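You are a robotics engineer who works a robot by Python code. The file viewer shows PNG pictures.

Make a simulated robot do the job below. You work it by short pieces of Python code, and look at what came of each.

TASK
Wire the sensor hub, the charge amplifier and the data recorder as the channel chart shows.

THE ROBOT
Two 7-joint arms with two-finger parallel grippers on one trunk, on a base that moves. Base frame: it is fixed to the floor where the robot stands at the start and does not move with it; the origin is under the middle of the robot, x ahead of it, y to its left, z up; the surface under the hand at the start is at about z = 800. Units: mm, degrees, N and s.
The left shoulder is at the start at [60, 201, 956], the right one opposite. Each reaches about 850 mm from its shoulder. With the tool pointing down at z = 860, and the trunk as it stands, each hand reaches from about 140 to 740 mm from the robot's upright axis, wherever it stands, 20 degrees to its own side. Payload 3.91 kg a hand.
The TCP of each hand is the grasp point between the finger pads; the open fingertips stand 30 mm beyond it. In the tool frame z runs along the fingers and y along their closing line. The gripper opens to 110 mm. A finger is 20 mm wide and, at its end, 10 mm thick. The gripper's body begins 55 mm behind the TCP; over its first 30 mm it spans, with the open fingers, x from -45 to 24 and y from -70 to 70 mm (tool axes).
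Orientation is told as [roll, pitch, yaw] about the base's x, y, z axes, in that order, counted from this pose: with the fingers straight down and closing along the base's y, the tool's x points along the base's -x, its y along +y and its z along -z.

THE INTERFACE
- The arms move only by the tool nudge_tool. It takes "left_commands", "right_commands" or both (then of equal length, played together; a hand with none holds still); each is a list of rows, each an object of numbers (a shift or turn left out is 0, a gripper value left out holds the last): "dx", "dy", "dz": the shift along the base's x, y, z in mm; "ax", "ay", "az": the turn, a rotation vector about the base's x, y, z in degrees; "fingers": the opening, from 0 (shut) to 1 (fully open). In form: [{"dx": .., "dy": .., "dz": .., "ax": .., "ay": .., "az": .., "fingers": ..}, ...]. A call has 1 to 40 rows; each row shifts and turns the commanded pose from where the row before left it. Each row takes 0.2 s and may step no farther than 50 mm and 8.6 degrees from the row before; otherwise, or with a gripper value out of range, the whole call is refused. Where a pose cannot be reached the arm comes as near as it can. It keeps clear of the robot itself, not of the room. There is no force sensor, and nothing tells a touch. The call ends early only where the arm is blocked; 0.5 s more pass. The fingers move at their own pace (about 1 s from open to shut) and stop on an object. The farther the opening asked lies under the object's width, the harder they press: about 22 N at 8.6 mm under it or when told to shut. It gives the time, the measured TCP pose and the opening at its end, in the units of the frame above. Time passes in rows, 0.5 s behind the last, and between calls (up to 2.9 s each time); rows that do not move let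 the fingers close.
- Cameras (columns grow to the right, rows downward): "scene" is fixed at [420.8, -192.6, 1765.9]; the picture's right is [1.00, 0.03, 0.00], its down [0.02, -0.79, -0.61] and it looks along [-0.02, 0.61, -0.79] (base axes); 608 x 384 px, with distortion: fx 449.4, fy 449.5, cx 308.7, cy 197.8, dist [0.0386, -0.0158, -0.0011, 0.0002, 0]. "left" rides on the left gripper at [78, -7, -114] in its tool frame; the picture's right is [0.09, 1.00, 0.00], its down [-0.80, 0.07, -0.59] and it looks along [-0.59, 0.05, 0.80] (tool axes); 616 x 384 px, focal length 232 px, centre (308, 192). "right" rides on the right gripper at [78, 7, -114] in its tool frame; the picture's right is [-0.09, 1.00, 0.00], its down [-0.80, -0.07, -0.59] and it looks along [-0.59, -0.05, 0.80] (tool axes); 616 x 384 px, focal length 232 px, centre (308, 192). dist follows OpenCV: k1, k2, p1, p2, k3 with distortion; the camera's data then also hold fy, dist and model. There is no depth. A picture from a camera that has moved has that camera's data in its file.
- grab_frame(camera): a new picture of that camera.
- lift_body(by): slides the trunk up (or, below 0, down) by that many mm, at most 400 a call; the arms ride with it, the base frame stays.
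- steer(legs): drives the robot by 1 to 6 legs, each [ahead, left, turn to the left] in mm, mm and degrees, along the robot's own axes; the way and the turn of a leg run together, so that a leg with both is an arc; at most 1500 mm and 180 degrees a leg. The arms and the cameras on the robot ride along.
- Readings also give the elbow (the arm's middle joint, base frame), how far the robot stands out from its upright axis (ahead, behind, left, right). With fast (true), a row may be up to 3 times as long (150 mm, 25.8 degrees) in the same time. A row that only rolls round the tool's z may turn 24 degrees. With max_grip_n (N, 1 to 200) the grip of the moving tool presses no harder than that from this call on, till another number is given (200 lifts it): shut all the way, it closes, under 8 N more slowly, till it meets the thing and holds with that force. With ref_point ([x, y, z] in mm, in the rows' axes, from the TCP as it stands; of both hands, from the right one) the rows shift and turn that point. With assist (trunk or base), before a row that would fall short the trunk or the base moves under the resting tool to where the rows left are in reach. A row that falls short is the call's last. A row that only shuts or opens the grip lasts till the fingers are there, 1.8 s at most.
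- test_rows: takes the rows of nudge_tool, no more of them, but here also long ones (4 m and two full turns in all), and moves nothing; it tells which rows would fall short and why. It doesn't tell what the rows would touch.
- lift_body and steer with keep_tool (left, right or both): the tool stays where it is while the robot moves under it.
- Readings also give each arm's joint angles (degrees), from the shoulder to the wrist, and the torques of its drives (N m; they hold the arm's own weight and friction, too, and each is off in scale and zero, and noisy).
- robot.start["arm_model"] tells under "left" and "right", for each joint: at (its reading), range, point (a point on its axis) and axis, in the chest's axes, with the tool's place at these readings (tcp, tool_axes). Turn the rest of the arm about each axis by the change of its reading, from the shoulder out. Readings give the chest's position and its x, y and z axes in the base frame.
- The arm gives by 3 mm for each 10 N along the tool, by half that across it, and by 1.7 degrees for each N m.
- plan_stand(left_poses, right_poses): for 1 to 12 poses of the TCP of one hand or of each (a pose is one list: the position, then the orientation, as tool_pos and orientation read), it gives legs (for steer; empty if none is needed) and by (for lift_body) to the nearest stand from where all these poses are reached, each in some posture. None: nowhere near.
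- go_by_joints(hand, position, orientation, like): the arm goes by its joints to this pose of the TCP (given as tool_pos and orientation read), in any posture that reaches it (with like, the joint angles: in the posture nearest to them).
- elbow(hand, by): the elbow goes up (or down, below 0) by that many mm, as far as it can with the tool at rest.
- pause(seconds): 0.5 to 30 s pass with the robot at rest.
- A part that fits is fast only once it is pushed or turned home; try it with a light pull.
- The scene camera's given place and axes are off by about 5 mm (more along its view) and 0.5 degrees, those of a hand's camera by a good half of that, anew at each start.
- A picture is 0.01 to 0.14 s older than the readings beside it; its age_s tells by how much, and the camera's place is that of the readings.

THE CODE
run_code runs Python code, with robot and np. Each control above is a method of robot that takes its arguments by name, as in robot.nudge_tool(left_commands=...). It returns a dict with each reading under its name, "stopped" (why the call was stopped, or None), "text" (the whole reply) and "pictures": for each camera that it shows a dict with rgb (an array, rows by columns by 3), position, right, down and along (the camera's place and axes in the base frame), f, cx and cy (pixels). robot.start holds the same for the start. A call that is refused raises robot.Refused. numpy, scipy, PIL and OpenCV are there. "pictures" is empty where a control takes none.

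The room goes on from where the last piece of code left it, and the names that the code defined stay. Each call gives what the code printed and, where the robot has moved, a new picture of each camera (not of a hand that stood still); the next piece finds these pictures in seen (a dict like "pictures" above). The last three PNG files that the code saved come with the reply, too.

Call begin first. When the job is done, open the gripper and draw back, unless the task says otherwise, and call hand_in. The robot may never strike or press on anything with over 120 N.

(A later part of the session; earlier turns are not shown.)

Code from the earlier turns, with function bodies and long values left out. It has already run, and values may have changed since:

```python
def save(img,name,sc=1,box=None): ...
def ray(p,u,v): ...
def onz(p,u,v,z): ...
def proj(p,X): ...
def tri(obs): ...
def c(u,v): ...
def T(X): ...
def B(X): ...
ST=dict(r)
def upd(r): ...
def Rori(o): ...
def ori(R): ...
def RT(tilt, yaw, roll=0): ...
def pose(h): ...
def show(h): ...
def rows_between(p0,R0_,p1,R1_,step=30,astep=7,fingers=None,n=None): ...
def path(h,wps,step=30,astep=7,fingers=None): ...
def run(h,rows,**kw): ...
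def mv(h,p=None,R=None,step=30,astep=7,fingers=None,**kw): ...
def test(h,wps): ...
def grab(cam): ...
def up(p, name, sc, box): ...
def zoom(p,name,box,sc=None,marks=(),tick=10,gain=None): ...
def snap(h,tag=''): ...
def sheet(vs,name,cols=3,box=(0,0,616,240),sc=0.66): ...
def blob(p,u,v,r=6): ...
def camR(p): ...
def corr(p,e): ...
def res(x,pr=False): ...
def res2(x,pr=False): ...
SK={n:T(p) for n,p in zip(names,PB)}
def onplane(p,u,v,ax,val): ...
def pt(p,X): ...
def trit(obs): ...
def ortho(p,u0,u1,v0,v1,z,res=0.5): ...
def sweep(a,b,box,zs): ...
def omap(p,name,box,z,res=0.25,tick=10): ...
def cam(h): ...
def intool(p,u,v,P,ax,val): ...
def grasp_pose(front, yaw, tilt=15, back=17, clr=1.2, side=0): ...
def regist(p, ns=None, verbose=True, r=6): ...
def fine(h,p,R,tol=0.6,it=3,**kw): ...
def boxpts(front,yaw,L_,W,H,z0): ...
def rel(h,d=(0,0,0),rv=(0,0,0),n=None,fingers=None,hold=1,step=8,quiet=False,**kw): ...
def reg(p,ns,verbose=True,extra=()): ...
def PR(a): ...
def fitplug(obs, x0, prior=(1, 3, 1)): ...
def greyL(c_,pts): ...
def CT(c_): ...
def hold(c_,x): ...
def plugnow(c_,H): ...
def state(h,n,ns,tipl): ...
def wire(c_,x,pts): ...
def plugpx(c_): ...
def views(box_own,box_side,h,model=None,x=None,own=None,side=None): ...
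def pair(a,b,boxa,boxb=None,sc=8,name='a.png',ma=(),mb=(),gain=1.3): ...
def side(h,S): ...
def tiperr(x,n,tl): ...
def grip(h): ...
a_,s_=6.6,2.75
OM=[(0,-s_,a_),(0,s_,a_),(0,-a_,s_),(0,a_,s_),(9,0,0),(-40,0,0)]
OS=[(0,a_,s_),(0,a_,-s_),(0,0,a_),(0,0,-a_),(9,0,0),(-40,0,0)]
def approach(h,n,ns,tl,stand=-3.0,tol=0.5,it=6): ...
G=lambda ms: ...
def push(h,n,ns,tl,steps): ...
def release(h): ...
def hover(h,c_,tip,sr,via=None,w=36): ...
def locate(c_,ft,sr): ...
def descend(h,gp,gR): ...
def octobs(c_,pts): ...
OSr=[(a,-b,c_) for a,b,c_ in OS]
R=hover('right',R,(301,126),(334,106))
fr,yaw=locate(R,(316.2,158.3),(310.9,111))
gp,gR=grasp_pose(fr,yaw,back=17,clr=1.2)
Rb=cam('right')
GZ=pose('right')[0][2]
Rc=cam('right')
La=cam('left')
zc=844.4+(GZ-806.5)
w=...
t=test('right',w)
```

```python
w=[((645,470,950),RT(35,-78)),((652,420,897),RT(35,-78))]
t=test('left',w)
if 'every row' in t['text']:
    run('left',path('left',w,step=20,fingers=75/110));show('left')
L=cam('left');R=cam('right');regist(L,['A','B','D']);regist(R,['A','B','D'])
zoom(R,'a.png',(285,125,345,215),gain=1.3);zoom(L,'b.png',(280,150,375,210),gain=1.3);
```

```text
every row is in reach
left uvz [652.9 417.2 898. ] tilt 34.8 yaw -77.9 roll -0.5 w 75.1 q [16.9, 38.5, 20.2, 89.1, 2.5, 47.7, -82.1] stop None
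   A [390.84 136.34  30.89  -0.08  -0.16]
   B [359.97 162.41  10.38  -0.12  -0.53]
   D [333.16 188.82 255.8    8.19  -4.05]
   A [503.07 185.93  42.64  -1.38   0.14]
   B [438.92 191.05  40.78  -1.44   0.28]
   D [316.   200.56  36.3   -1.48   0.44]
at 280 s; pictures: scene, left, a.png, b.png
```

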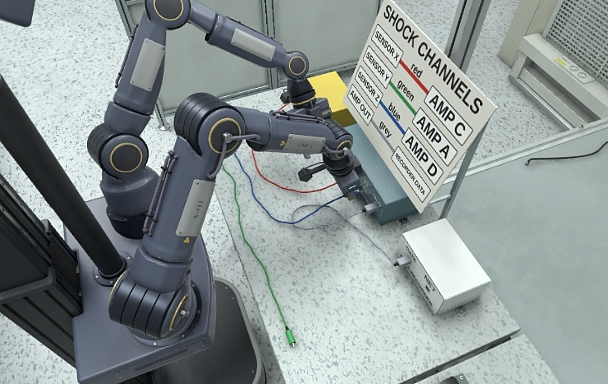

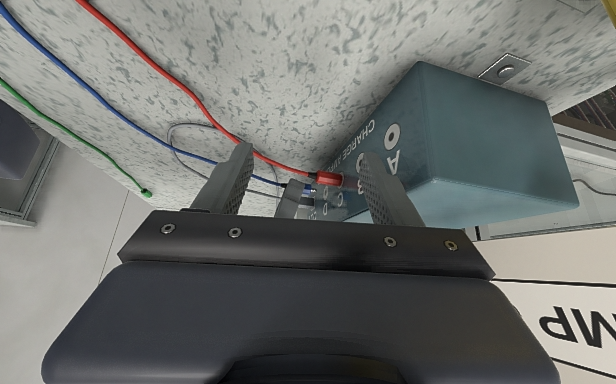

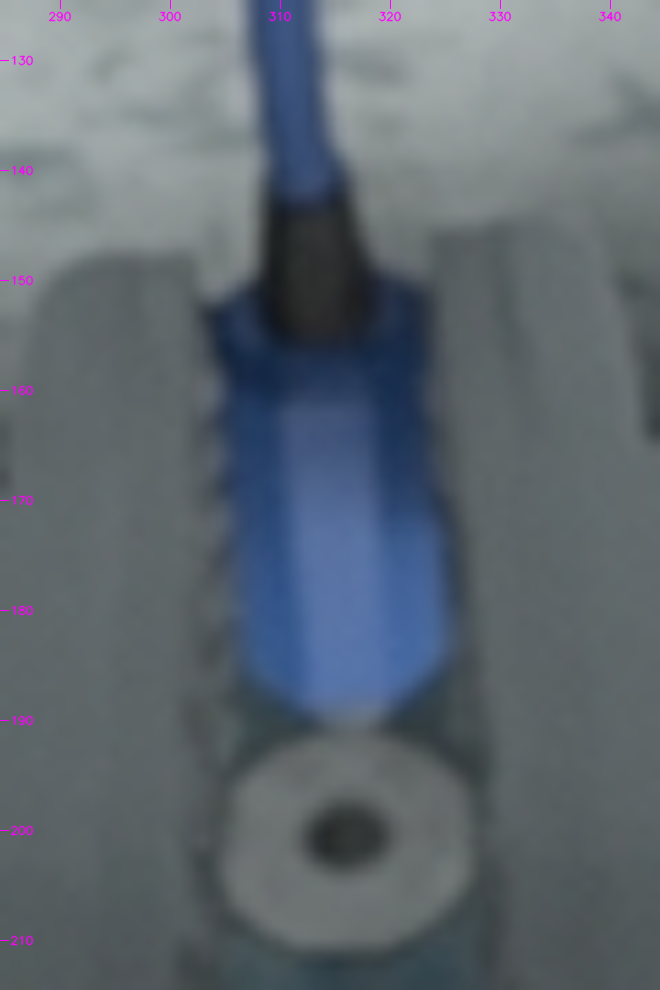

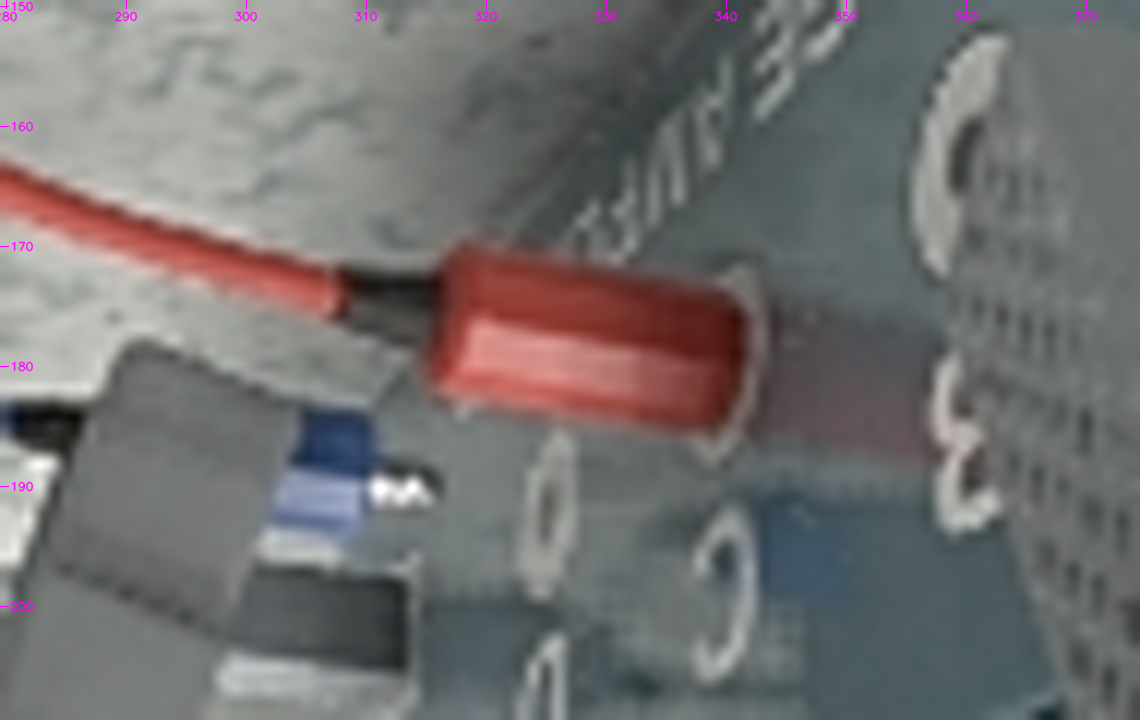

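```python
Rr_=reg(R,['A','B','D']);LS=reg(L,['A'],extra=[('D',325.3,192.3)])
obs=octobs(Rr_,[(312.9,189.5),(319.6,189),(310,161.5),(318.4,161),(306.8,185.5),(325.4,183.8),(312.2,141)])+[(LS,(0,a_,s_),(310.7,189.3)),(LS,(0,a_,-s_),(311,185)),(LS,(9,0,0),(316.4,190.2)),(LS,(-40,0,0),(279.8,184.8))]
x=fitplug(obs,[697,260,844,0,0,0],prior=(3,3,1));HP=hold(Rr_,x);print(tiperr(x,'D',9))
pair(Rr_,LS,(290,130,340,212),(272,168,346,208),ma=G(wire(Rr_,x,OM)),mb=G(wire(LS,x,OS)),sc=9,name='b.png')
Rr_,x,e=approach('right','D',['A','B'],9,tol=0.66)
Lr=side('left',LS);pair(Rr_,Lr,(290,130,340,212),(272,168,346,208),ma=G(wire(Rr_,x,OM)),mb=G(wire(Lr,x,OS)),sc=9)
```

```text
reg ['A', 'B', 'D'] [ 1.14 -0.28  0.24  0.02  0.03  0.08] res px 0.03
reg ['A', 'D'] [-0.11  0.03 -1.27 -0.12 -0.07 -0.01] res px 0.05
plug [697.08 261.56 843.72  -1.46  -0.43  -0.48] res [-0.2 -0.4  0.5 -0.6 -0.1  0.5 -0.   0.2  0.5  0.1 -0.6  0.1 -0.  -0.7
  0.4  0.3  0.2  0.7 -0.4 -0.   0.6  0.2]
[-13.78   1.21  -0.73]
reg ['A', 'B'] [ 1.16 -0.24  0.2   0.02  0.02  0.05] res px 0.05
front-socket [-22.78   1.27  -0.6 ] tip-socket [-13.78   1.2   -0.67] roll,pitch,yaw [-1.48 -0.43 -0.48]
reg ['A', 'B'] [ 0.38 -0.82  0.15  0.05 -0.    0.02] res px 0.04
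front-socket [-13.15   0.06   0.43] tip-socket [-4.15 -0.    0.37] roll,pitch,yaw [-1.42 -0.43 -0.4 ]
at 281 s; pictures: scene, right, b.png, a.png
```

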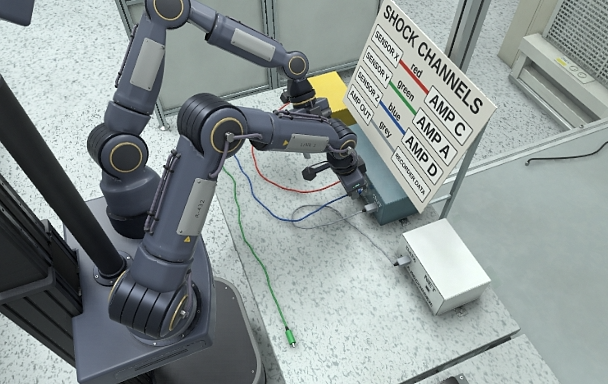

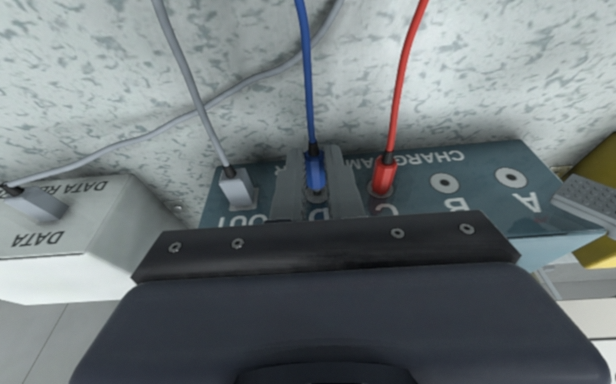

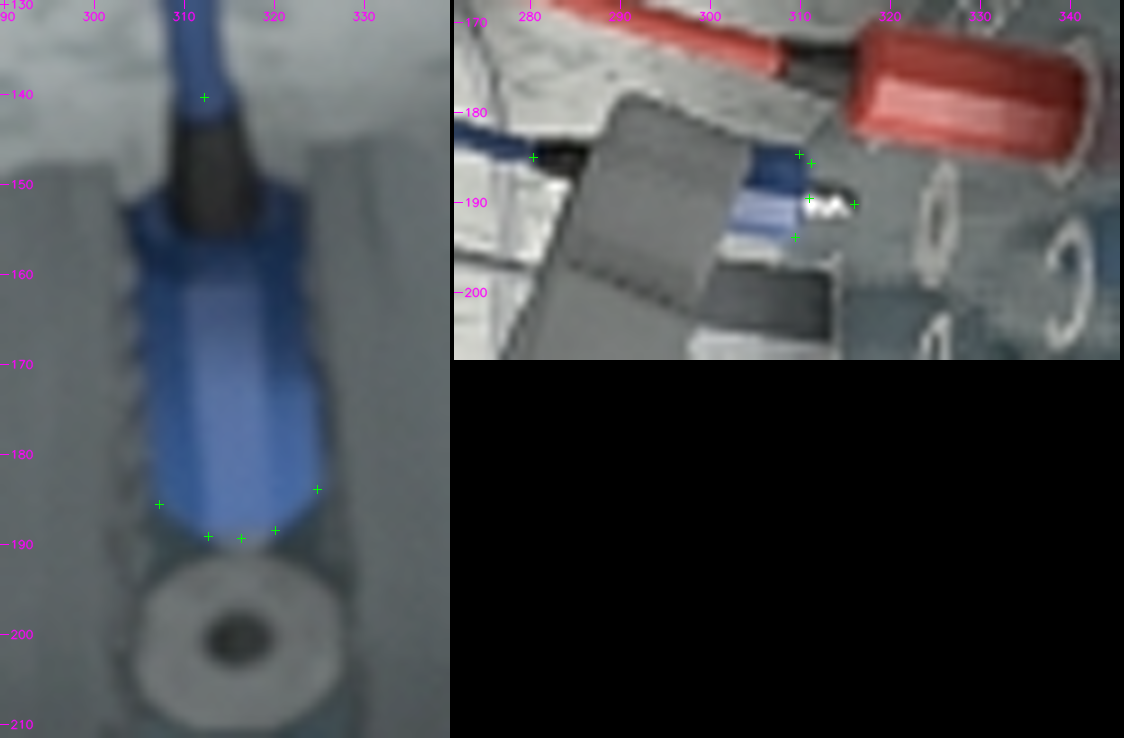

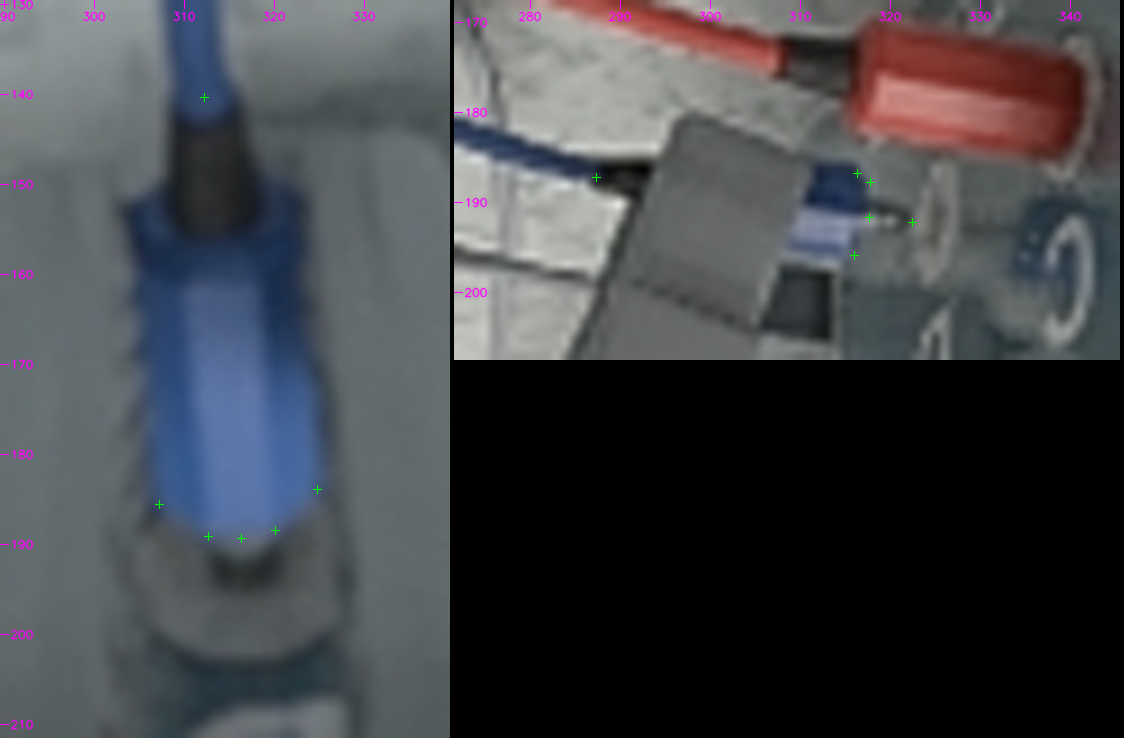

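```python
rel('right',(7.5,0,0),n=5,hold=2)
Rr_,x=state('right','D',['A','B'],9);print(ST['right_joint torques'])
if x[0]-SK['D'][0]>-7.8:
    Rr_,x=push('right','D',['A','B'],9,(4,3,3,2))
Lr=side('left',LS);pair(Rr_,Lr,(290,130,340,212),(272,168,346,208),ma=G(wire(Rr_,x,OM)),mb=G(wire(Lr,np.r_[SK['D'],0,0,0],OS)),sc=9)
```

```text
right uvz [686.2 258.6 868.9] tilt 14.6 yaw -0.2 roll 0.3 w 12.7 q [-46.4, 58.5, -40.1, 79.6, 14.2, 43.5, 11.8] stop None
reg ['A', 'B'] [ 0.29 -0.51 -0.54  0.04  0.06  0.03] res px 0.03
front-socket [-7.24  0.2  -0.24] tip-socket [ 1.76  0.15 -0.34] roll,pitch,yaw [-1.3  -0.66 -0.32]
[-4.48, -17.28, -3.0, -6.57, -0.25, -0.79, -0.02]
cmd +4.0 front-socket [-5.33  0.19 -0.1 ] rpy [-1.43 -0.83 -0.37] tq [-7.28, -0.23, -1.47] w 12.7
cmd +3.0 front-socket [-4.12  0.28 -0.36] rpy [-1.35 -0.96 -0.33] tq [-8.46, -0.34, -2.25] w 12.7
cmd +3.0 front-socket [-0.67  0.02  0.17] rpy [-1.51 -1.1  -0.4 ] tq [-7.68, -0.3, -2.12] w 12.7
cmd +2.0 front-socket [-0.2  -0.13  0.36] rpy [-1.52 -1.14 -0.46] tq [-8.3, -0.37, -2.17] w 12.7
at 286 s; pictures: scene, right, a.png
```

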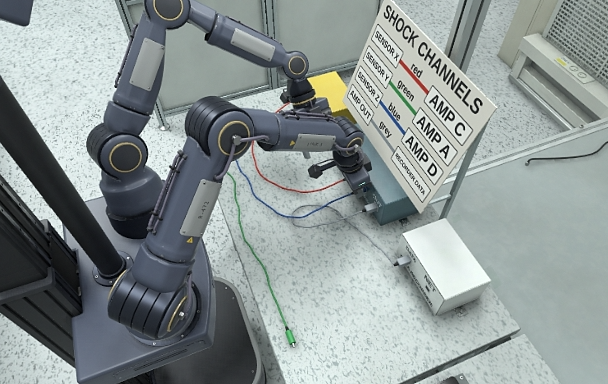

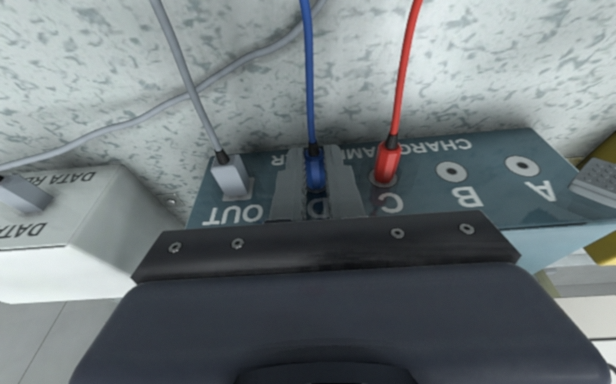

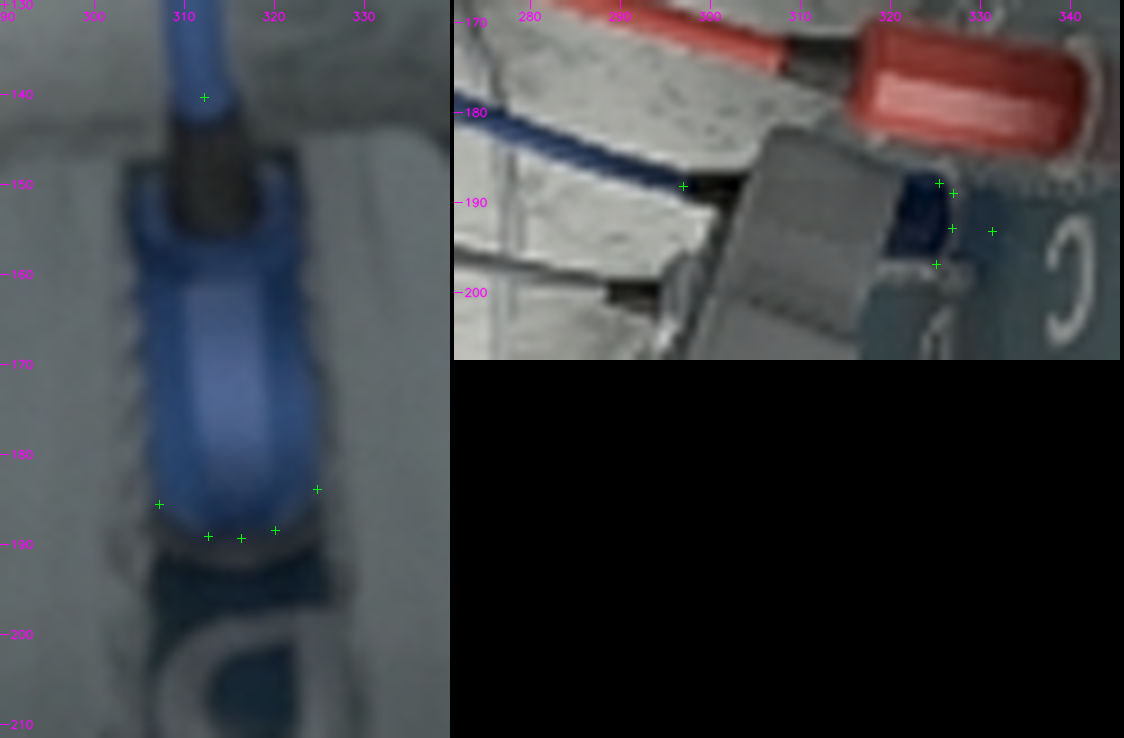

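```python
Rr_,x=push('right','D',['A','B'],9,(2,1.5,-7.5,-2,4.5))
release('right')
Lr=side('left',LS);Rr_=reg(cam('right'),['A','B']);x=np.r_[SK['D'],0,0,0]
pair(Rr_,Lr,(285,100,345,180),(272,168,346,208),ma=G(wire(Rr_,x,OM)),mb=G(wire(Lr,x,OS)),sc=9)
run('right',path('right',[((640,250,960),RT(15,0)),((540,150,1000),RT(10,0))],fingers=75/110));show('right')
run('left',path('left',[((630,470,960),RT(30,-60)),((480,640,980),RT(0,20))],fingers=75/110));show('left')
```

```text
cmd +2.0 front-socket [ 0.1  -0.04  0.11] rpy [-1.47 -1.46 -0.38] tq [-10.03, -0.52, -3.56] w 12.7
cmd +1.5 front-socket [ 0.13  0.05 -0.03] rpy [-1.4  -1.52 -0.32] tq [-10.21, -0.83, -3.94] w 12.7
cmd -7.5 front-socket [-0.06 -0.07  0.05] rpy [-1.43 -0.63 -0.48] tq [-6.72, -0.13, -1.09] w 12.7
cmd -2.0 front-socket [-0.12 -0.17  0.15] rpy [-1.38 -0.3  -0.43] tq [-4.07, -0.1, 0.42] w 12.7
cmd +4.5 front-socket [-0.06 -0.06  0.11] rpy [-1.44 -0.84 -0.47] tq [-7.15, -0.36, -1.82] w 12.7
right uvz [694.7 259.  868.8] tilt 15.1 yaw -0.1 roll 0.1 w 27.5 q [-45.5, 59.4, -40.0, 77.8, 13.9, 43.9, 12.0] stop None
right uvz [683.7 259.3 908.7] tilt 15.1 yaw -0.1 roll 0.2 w 27.5 q [-48.5, 54.9, -41.5, 78.6, 12.2, 48.0, 13.0] stop None
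reg ['A', 'B'] [ 0.09 -0.73  0.47  0.04 -0.04 -0.05] res px 0.04
right uvz [541.8 147.7 998.7] tilt 10.1 yaw 0.1 roll 0.3 w 74.6 q [-66.7, 23.6, -56.3, 105.1, -2.3, 55.6, 12.7] stop None
left uvz [483.  638.8 978.3] tilt -0.0 yaw 19.9 roll 0.6 w 75.1 q [8.0, 4.4, -7.6, 105.6, -21.2, 65.9, 12.8] stop None
at 300 s; pictures: scene, right, left, a.png
```

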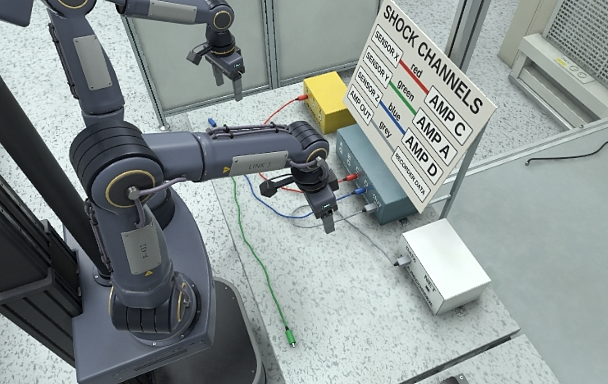

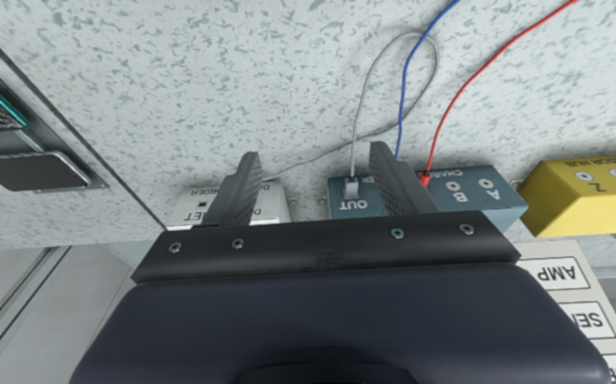

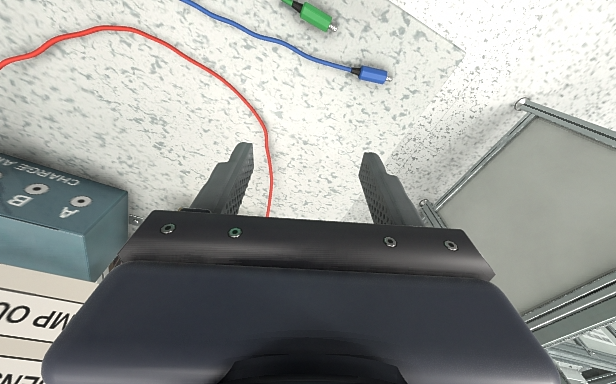

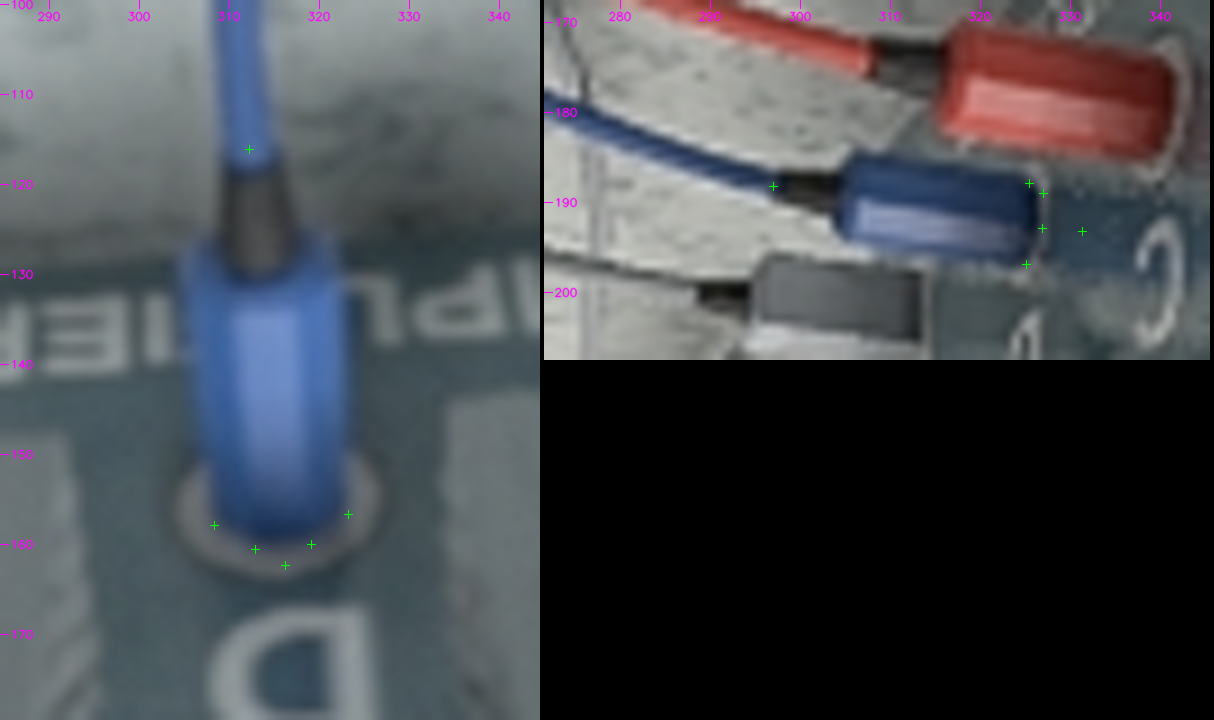

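```python
L=cam('left');zoom(L,'b.png',(330,40,420,110));ZT=799.4
L=hover('left',L,(392.5,79.5),(351,70))
```

```text
front [417.73 708.21 806.2 ] yaw 103.7 len 49.3
every row is in reach
left uvz [421.8 684.6 864.1] tilt 15.2 yaw 103.7 roll -0.1 w 36.1 q [7.3, 11.2, -19.6, 123.5, -45.6, 42.6, 112.1] stop None
at 303 s; pictures: scene, left, b.png, a.png
```

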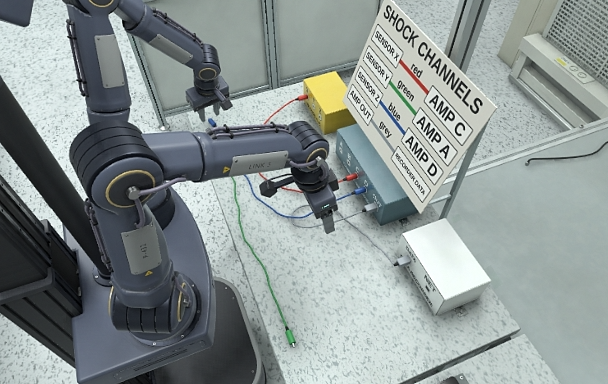

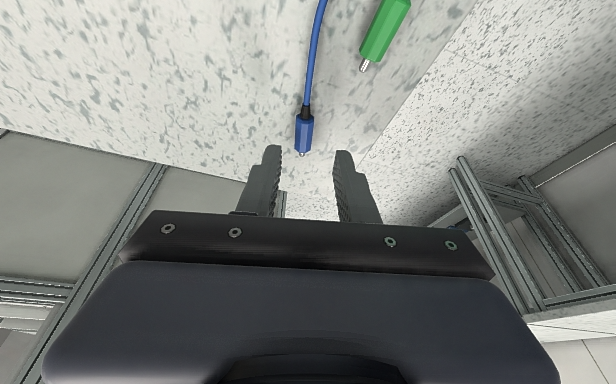

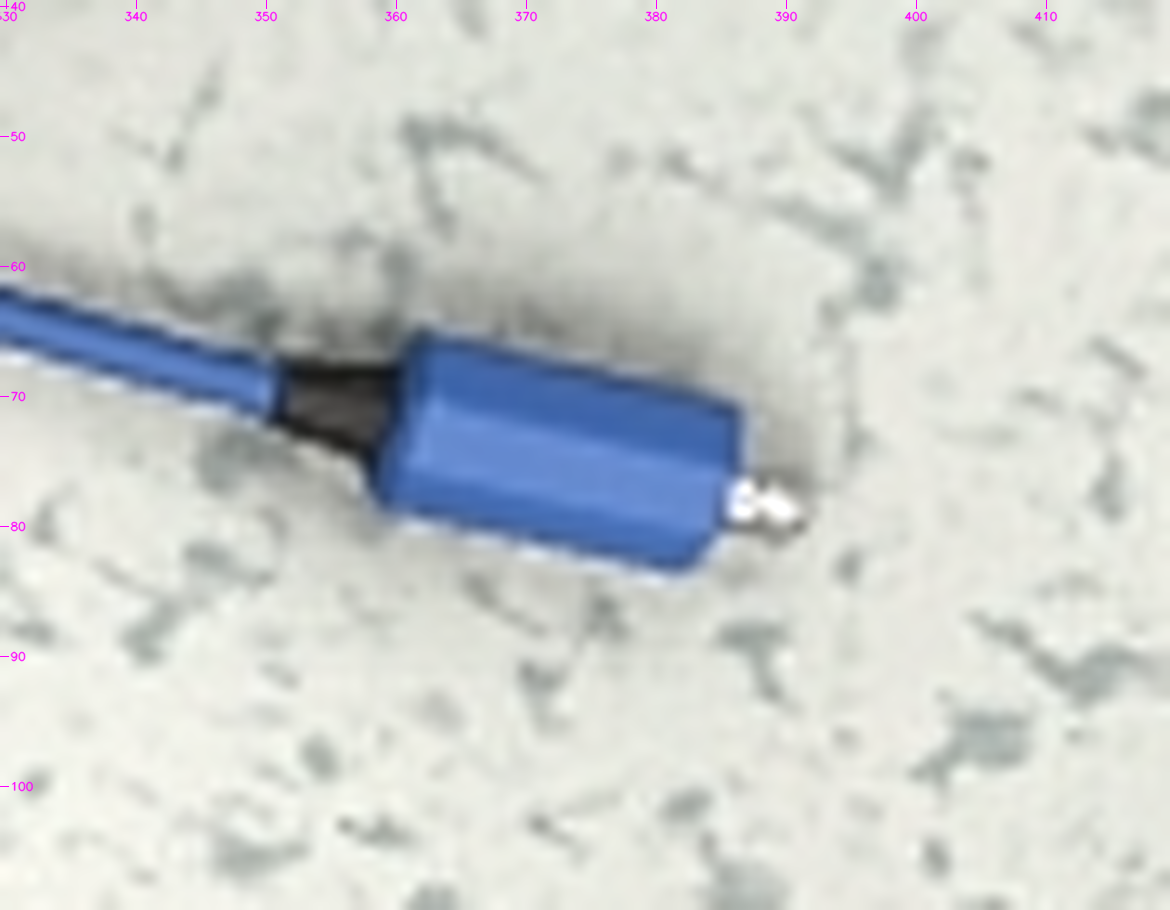

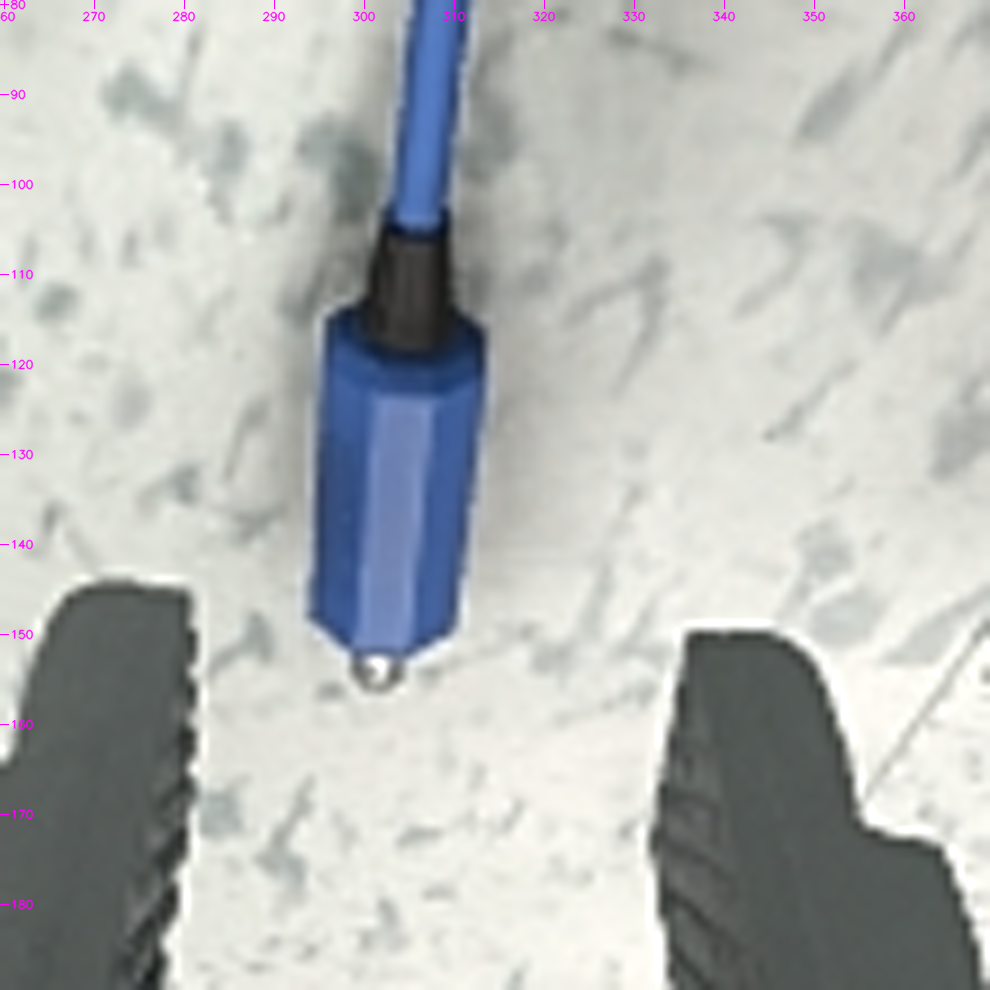

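```python
print('green tip',onplane(L,362,71,2,806.2))
fr,yaw=locate(L,(302,152.3),(306,103.3))
gp,gR=grasp_pose(fr,yaw,back=17,clr=1.4);print(gp)
descend('left',gp,gR)
grip('left');Lb=cam('left');GZ=pose('left')[0][2]
rel('left',(5,-10,45),step=10);Lc=cam('left')
pair(Lb,Lc,(275,125,345,205))
zc=844.0+(GZ-806.1)
w=[((470,640,940),RT(15,75)),((550,590,950),RT(15,35)),((620,558,915),RT(15,5)),((668,555.2,zc+1),RT(15,0))]
t=test('left',w)
if 'every row' in t['text']:
    run('left',path('left',w,step=18));show('left')
```

```text
green tip [403.06 634.23 806.2 ]
front [419.54 704.75 812.8 ] rear [428.96 666.4  806.2 ] len 39.5 yaw 103.8
[425.45 680.71 832.37]
left uvz [427.  681.  840.2] tilt 15.0 yaw 103.7 roll -0.3 w 36.1 q [7.6, 15.8, -20.4, 124.1, -47.7, 37.6, 115.7] stop None
left uvz [425.6 681.4 830.8] tilt 14.9 yaw 103.7 roll -0.3 w 36.1 q [7.9, 17.1, -21.0, 124.5, -48.6, 35.8, 116.7] stop None
left uvz [426.7 681.2 833.1] tilt 14.9 yaw 103.6 roll -0.1 w 12.8 q [8.0, 17.0, -20.8, 124.3, -48.1, 36.1, 116.0] stop None
left uvz [429.3 669.4 877.6] tilt 14.9 yaw 103.6 roll -0.1 w 12.8 q [4.5, 9.8, -18.4, 123.0, -43.9, 46.1, 113.0] stop None
every row is in reach
left uvz [669.  556.9 869.9] tilt 15.0 yaw 0.6 roll -0.2 w 12.8 q [8.0, 34.5, 2.4, 91.7, -30.4, 40.0, 13.2] stop None
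at 313 s; pictures: scene, left, a.png
```

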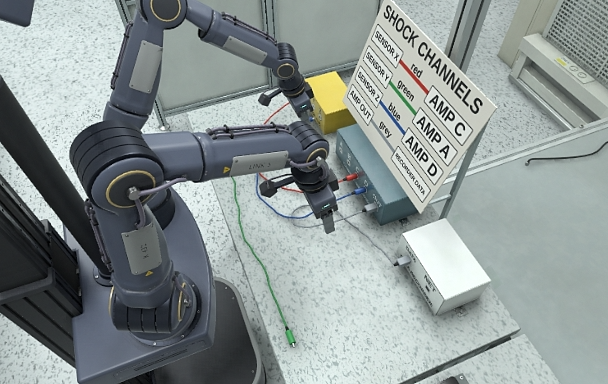

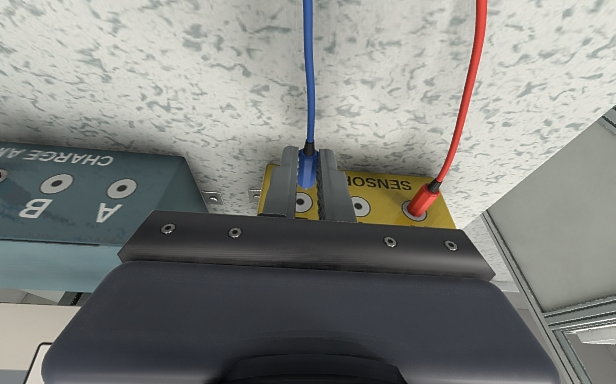

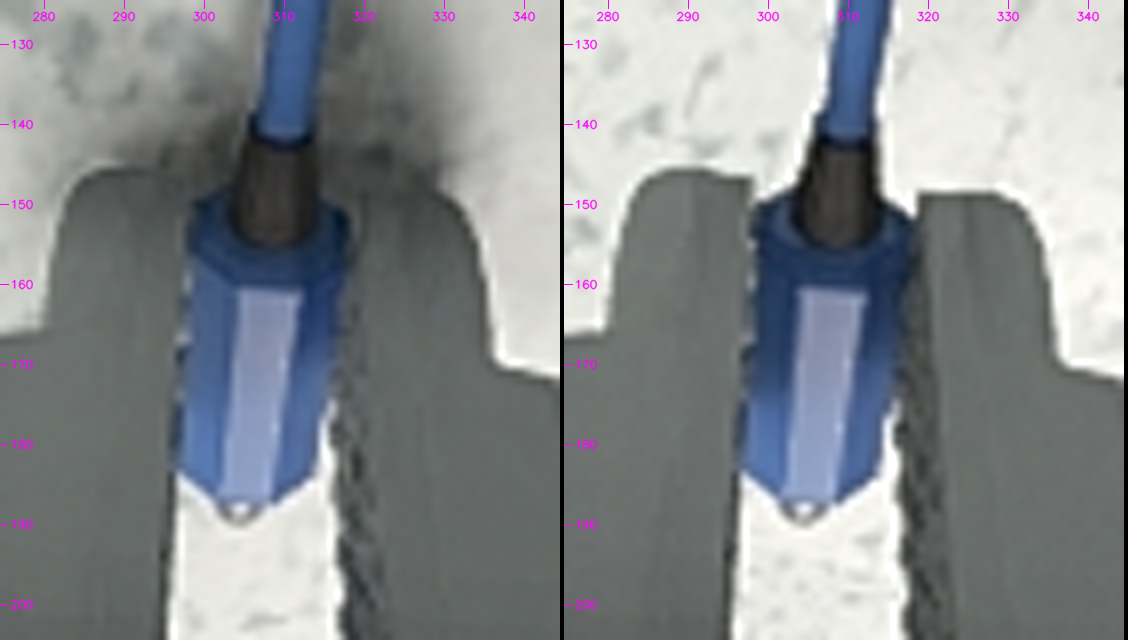

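```python
w=[((580,300,990),RT(30,45)),((635,420,930),RT(42,72)),((637,445,882),RT(42,72))]
t=test('right',w)
if 'every row' in t['text']:
    run('right',path('right',w,step=20,fingers=75/110));show('right')
L=cam('left');R=cam('right');regist(L,['Y','Z','A','B']);regist(R,['Y','Z','A','B'])
zoom(L,'a.png',(280,125,340,215),gain=1.3);zoom(R,'b.png',(255,150,350,210),gain=1.3);
```

```text
every row is in reach
right uvz [636.4 447.2 883.1] tilt 41.9 yaw 71.6 roll 0.0 w 74.6 q [-26.7, 55.5, 4.8, 83.6, 20.9, 21.7, -63.7] stop None
   Y [357.49 205.83  37.45   0.82   0.75]
   Z [294.35 201.92 282.02  -4.75   1.24]
   A [117.19 186.95   3.03  -5.03  -0.21]
   B [ 56.26 182.94  38.36  -1.42   0.63]
   Y [302.25 192.76 358.69   7.1    6.34]
   Z [277.42 178.85   7.09   0.13   0.13]
   A [161.1  129.16  82.69  -0.17   0.51]
   B [ 47.18  80.44 231.84  -1.46   0.25]
at 317 s; pictures: scene, right, a.png, b.png
```

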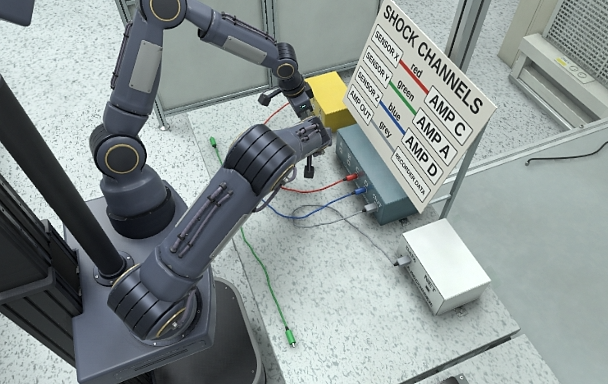

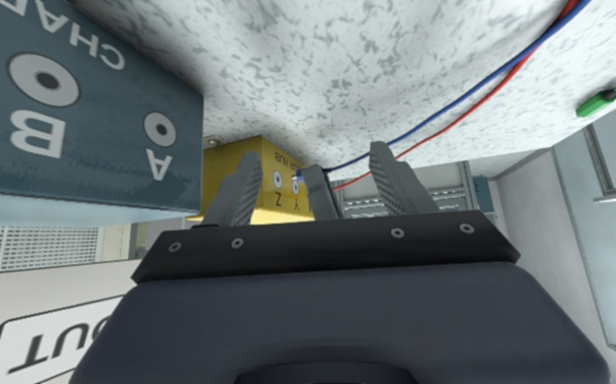

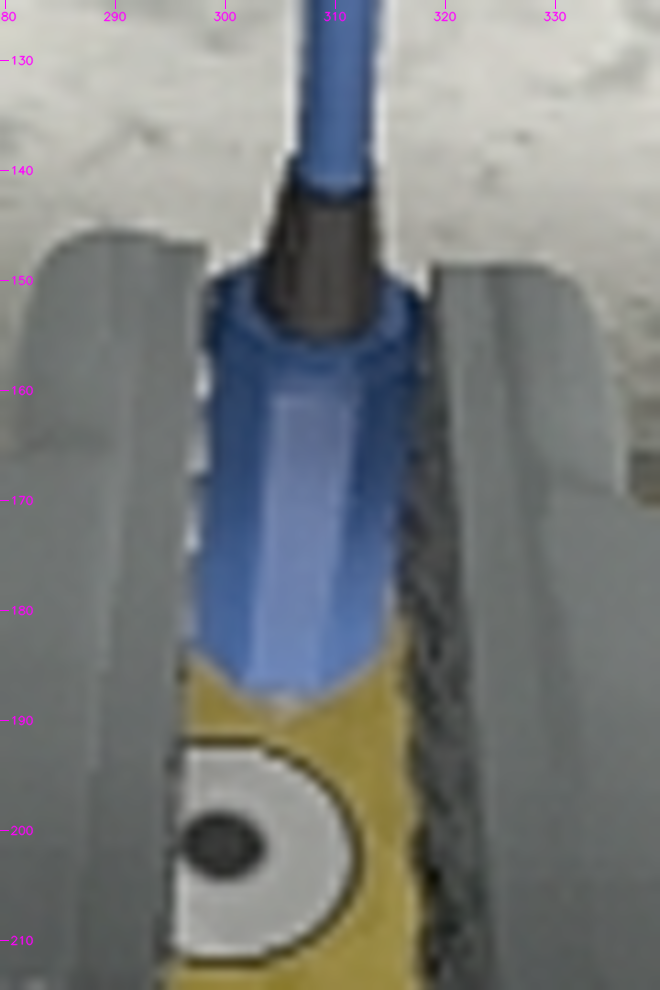

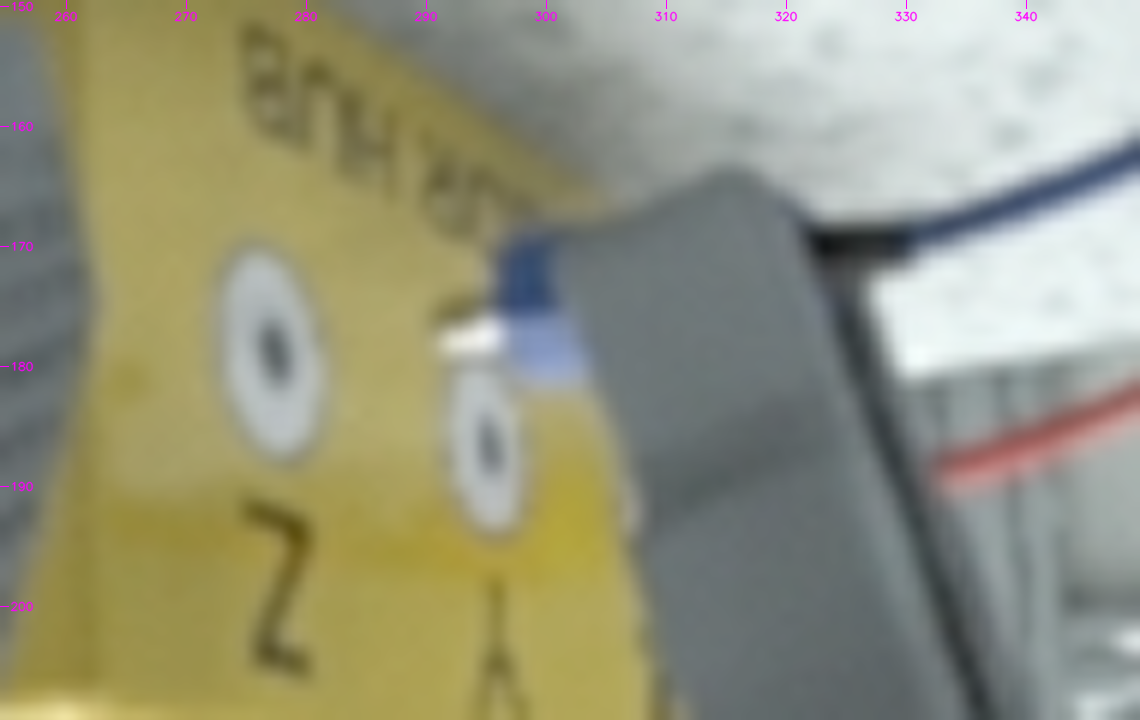

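```python
Lr=reg(L,['Y','B'],extra=[('Z',299.8,201.4)]);RS=reg(R,['A'],extra=[('Z',277.2,178.9),('Y',295.2,186.6)])
obs=octobs(Lr,[(301.8,187),(308.3,187.5),(304.2,160.3),(312.2,161),(296.6,183.2),(314.4,184.3),(309.8,139.7)])+[(RS,(0,-a_,s_),(296.2,175.7)),(RS,(0,-a_,-s_),(295.8,171)),(RS,(9,0,0),(290.4,176.8)),(RS,(-40,0,0),(330.3,169.7))]
x=fitplug(obs,[693,557,842,0,0,0],prior=(3,3,1));HP=hold(Lr,x);print(tiperr(x,'Z',9))
pair(Lr,RS,(285,128,335,212),(265,158,340,198),ma=G(wire(Lr,x,OM)),mb=G(wire(RS,x,OSr)),sc=9,name='b.png')
Lr,x,e=approach('left','Z',['Y','B'],9,tol=0.66)
Rr_=side('right',RS);pair(Lr,Rr_,(285,128,335,212),(265,158,340,198),ma=G(wire(Lr,x,OM)),mb=G(wire(Rr_,x,OSr)),sc=9)
```

```text
reg ['Y', 'B', 'Z'] [-0.98 -0.49  1.13  0.03  0.12 -0.  ] res px 0.11
reg ['A', 'Z', 'Y'] [ 0.19 -0.28  0.01 -0.01 -0.03  0.03] res px 0.06
plug [694.27 557.92 842.85   1.01  -0.76   0.95] res [-0.3  0.1  0.5  0.2 -0.3 -0.1  0.1 -0.   0.1 -0.4 -0.3 -0.1  0.3 -0.1
 -0.8  0.4 -0.6  0.4  0.5 -0.5  0.4  0.1]
[-16.77   2.91  -1.23]
reg ['Y', 'B'] [-0.52 -0.38  0.86  0.03 -0.01 -0.11] res px 0.02
front-socket [-25.93   2.79  -0.87] tip-socket [-16.93   2.93  -0.99] roll,pitch,yaw [ 0.84 -0.76  0.91]
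reg ['Y'] [ 0.5   0.16 -0.12 -0.01  0.04  0.  ] res px 0.01
front-socket [-17.01   1.12   1.3 ] tip-socket [-8.01  1.27  1.16] roll,pitch,yaw [ 1.   -0.87  0.97]
reg ['Y', 'B'] [-0.02 -0.04 -1.62 -0.   -0.07  0.26] res px 0.02
front-socket [-13.87   0.31   2.47] tip-socket [-4.87  0.41  2.35] roll,pitch,yaw [ 1.1  -0.79  0.68]
reg ['Y', 'B'] [ 0.77  0.18 -0.66 -0.02  0.03  0.27] res px 0.03
front-socket [-11.45  -0.01   0.83] tip-socket [-2.45  0.11  0.7 ] roll,pitch,yaw [ 1.14 -0.83  0.71]
reg ['Y', 'B'] [ 0.8   0.16 -0.81 -0.02  0.02  0.23] res px 0.02
front-socket [-11.21  -0.12   0.92] tip-socket [-2.21  0.    0.79] roll,pitch,yaw [ 1.11 -0.83  0.75]
reg ['Y', 'B'] [-0.49 -0.48 -0.91  0.03 -0.1   0.28] res px 0.02
front-socket [-10.49   0.05   0.52] tip-socket [-1.49  0.16  0.42] roll,pitch,yaw [ 1.08 -0.65  0.66]
at 321 s; pictures: scene, left, b.png, a.png
```

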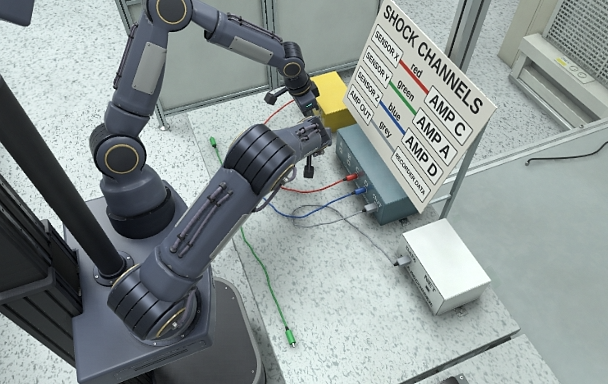

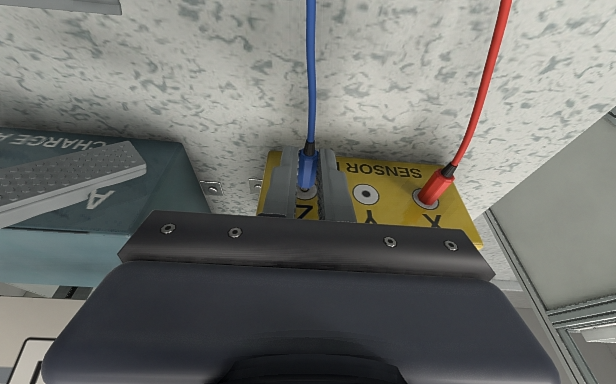

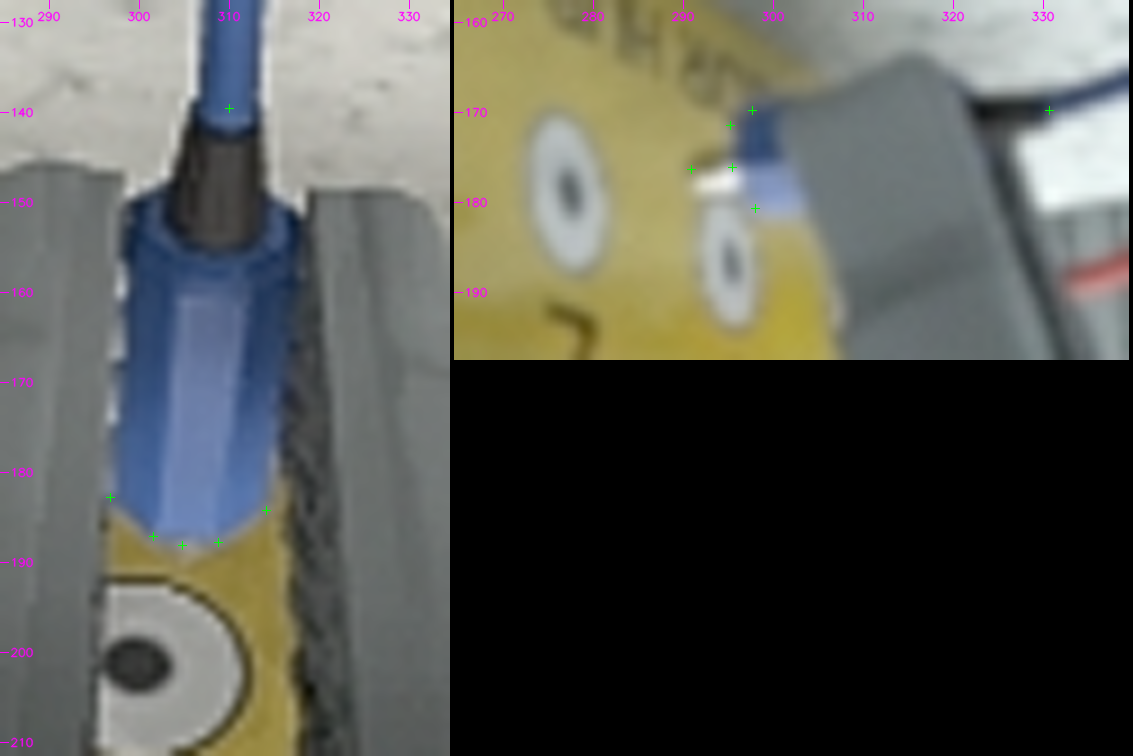

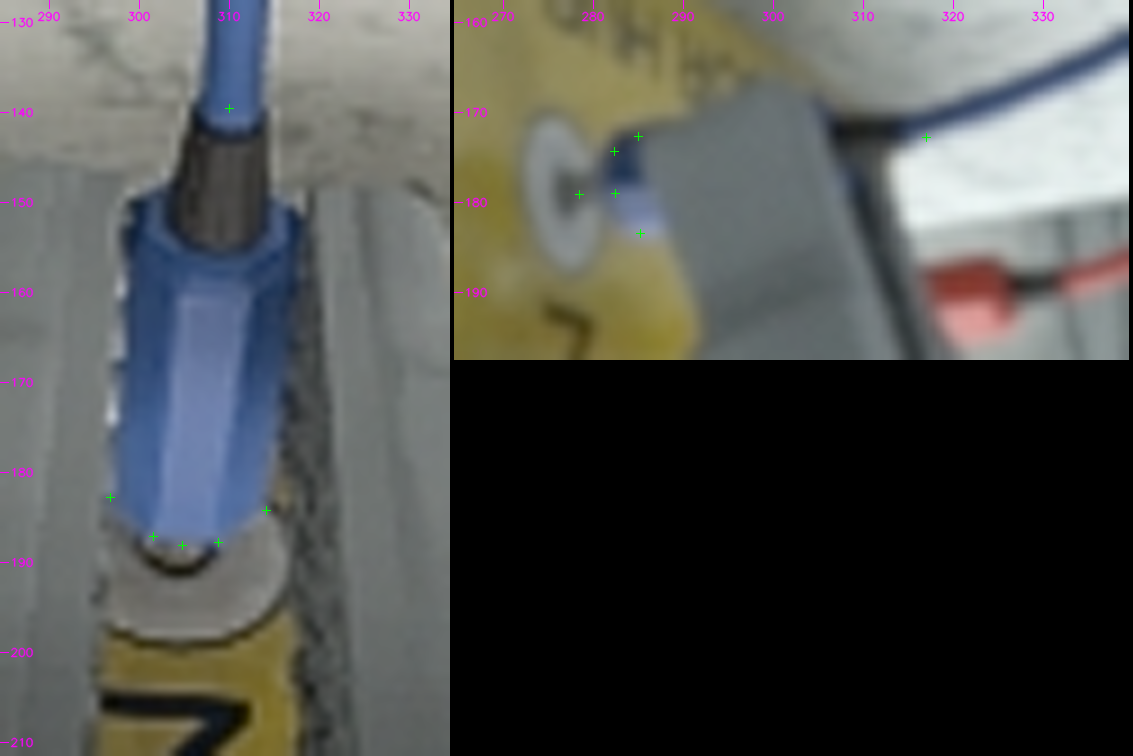

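```python
Lr,x=state('left','Z',['Y'],9)
rel('left',(3.5,0,0.3),n=3,hold=2)
Lr,x=state('left','Z',['Y'],9);print(ST['left_joint torques'])
Rr_=side('right',RS);pair(Lr,Rr_,(285,128,335,212),(265,158,340,198),ma=G(wire(Lr,x,OM)),mb=G(wire(Rr_,x,OSr)),sc=9)
```

```text
reg ['Y'] [-0.46 -0.25  0.11  0.02 -0.03 -0.  ] res px 0.01
front-socket [-9.54  0.32  0.09] tip-socket [-0.54  0.46 -0.01] roll,pitch,yaw [ 0.9  -0.63  0.89]
left uvz [686.8 553.6 870.6] tilt 14.6 yaw 0.2 roll -0.1 w 12.8 q [7.7, 37.1, 2.9, 86.8, -29.6, 42.5, 11.9] stop None
reg ['Y'] [-0.27  0.71  0.07 -0.05 -0.02  0.01] res px 0.01
front-socket [-6.73  0.44  0.05] tip-socket [ 2.27  0.51 -0.12] roll,pitch,yaw [ 0.95 -1.07  0.45]
[-5.03, -12.91, 2.91, -4.95, -0.18, -1.03, 0.0]
at 323 s; pictures: scene, a.png
```

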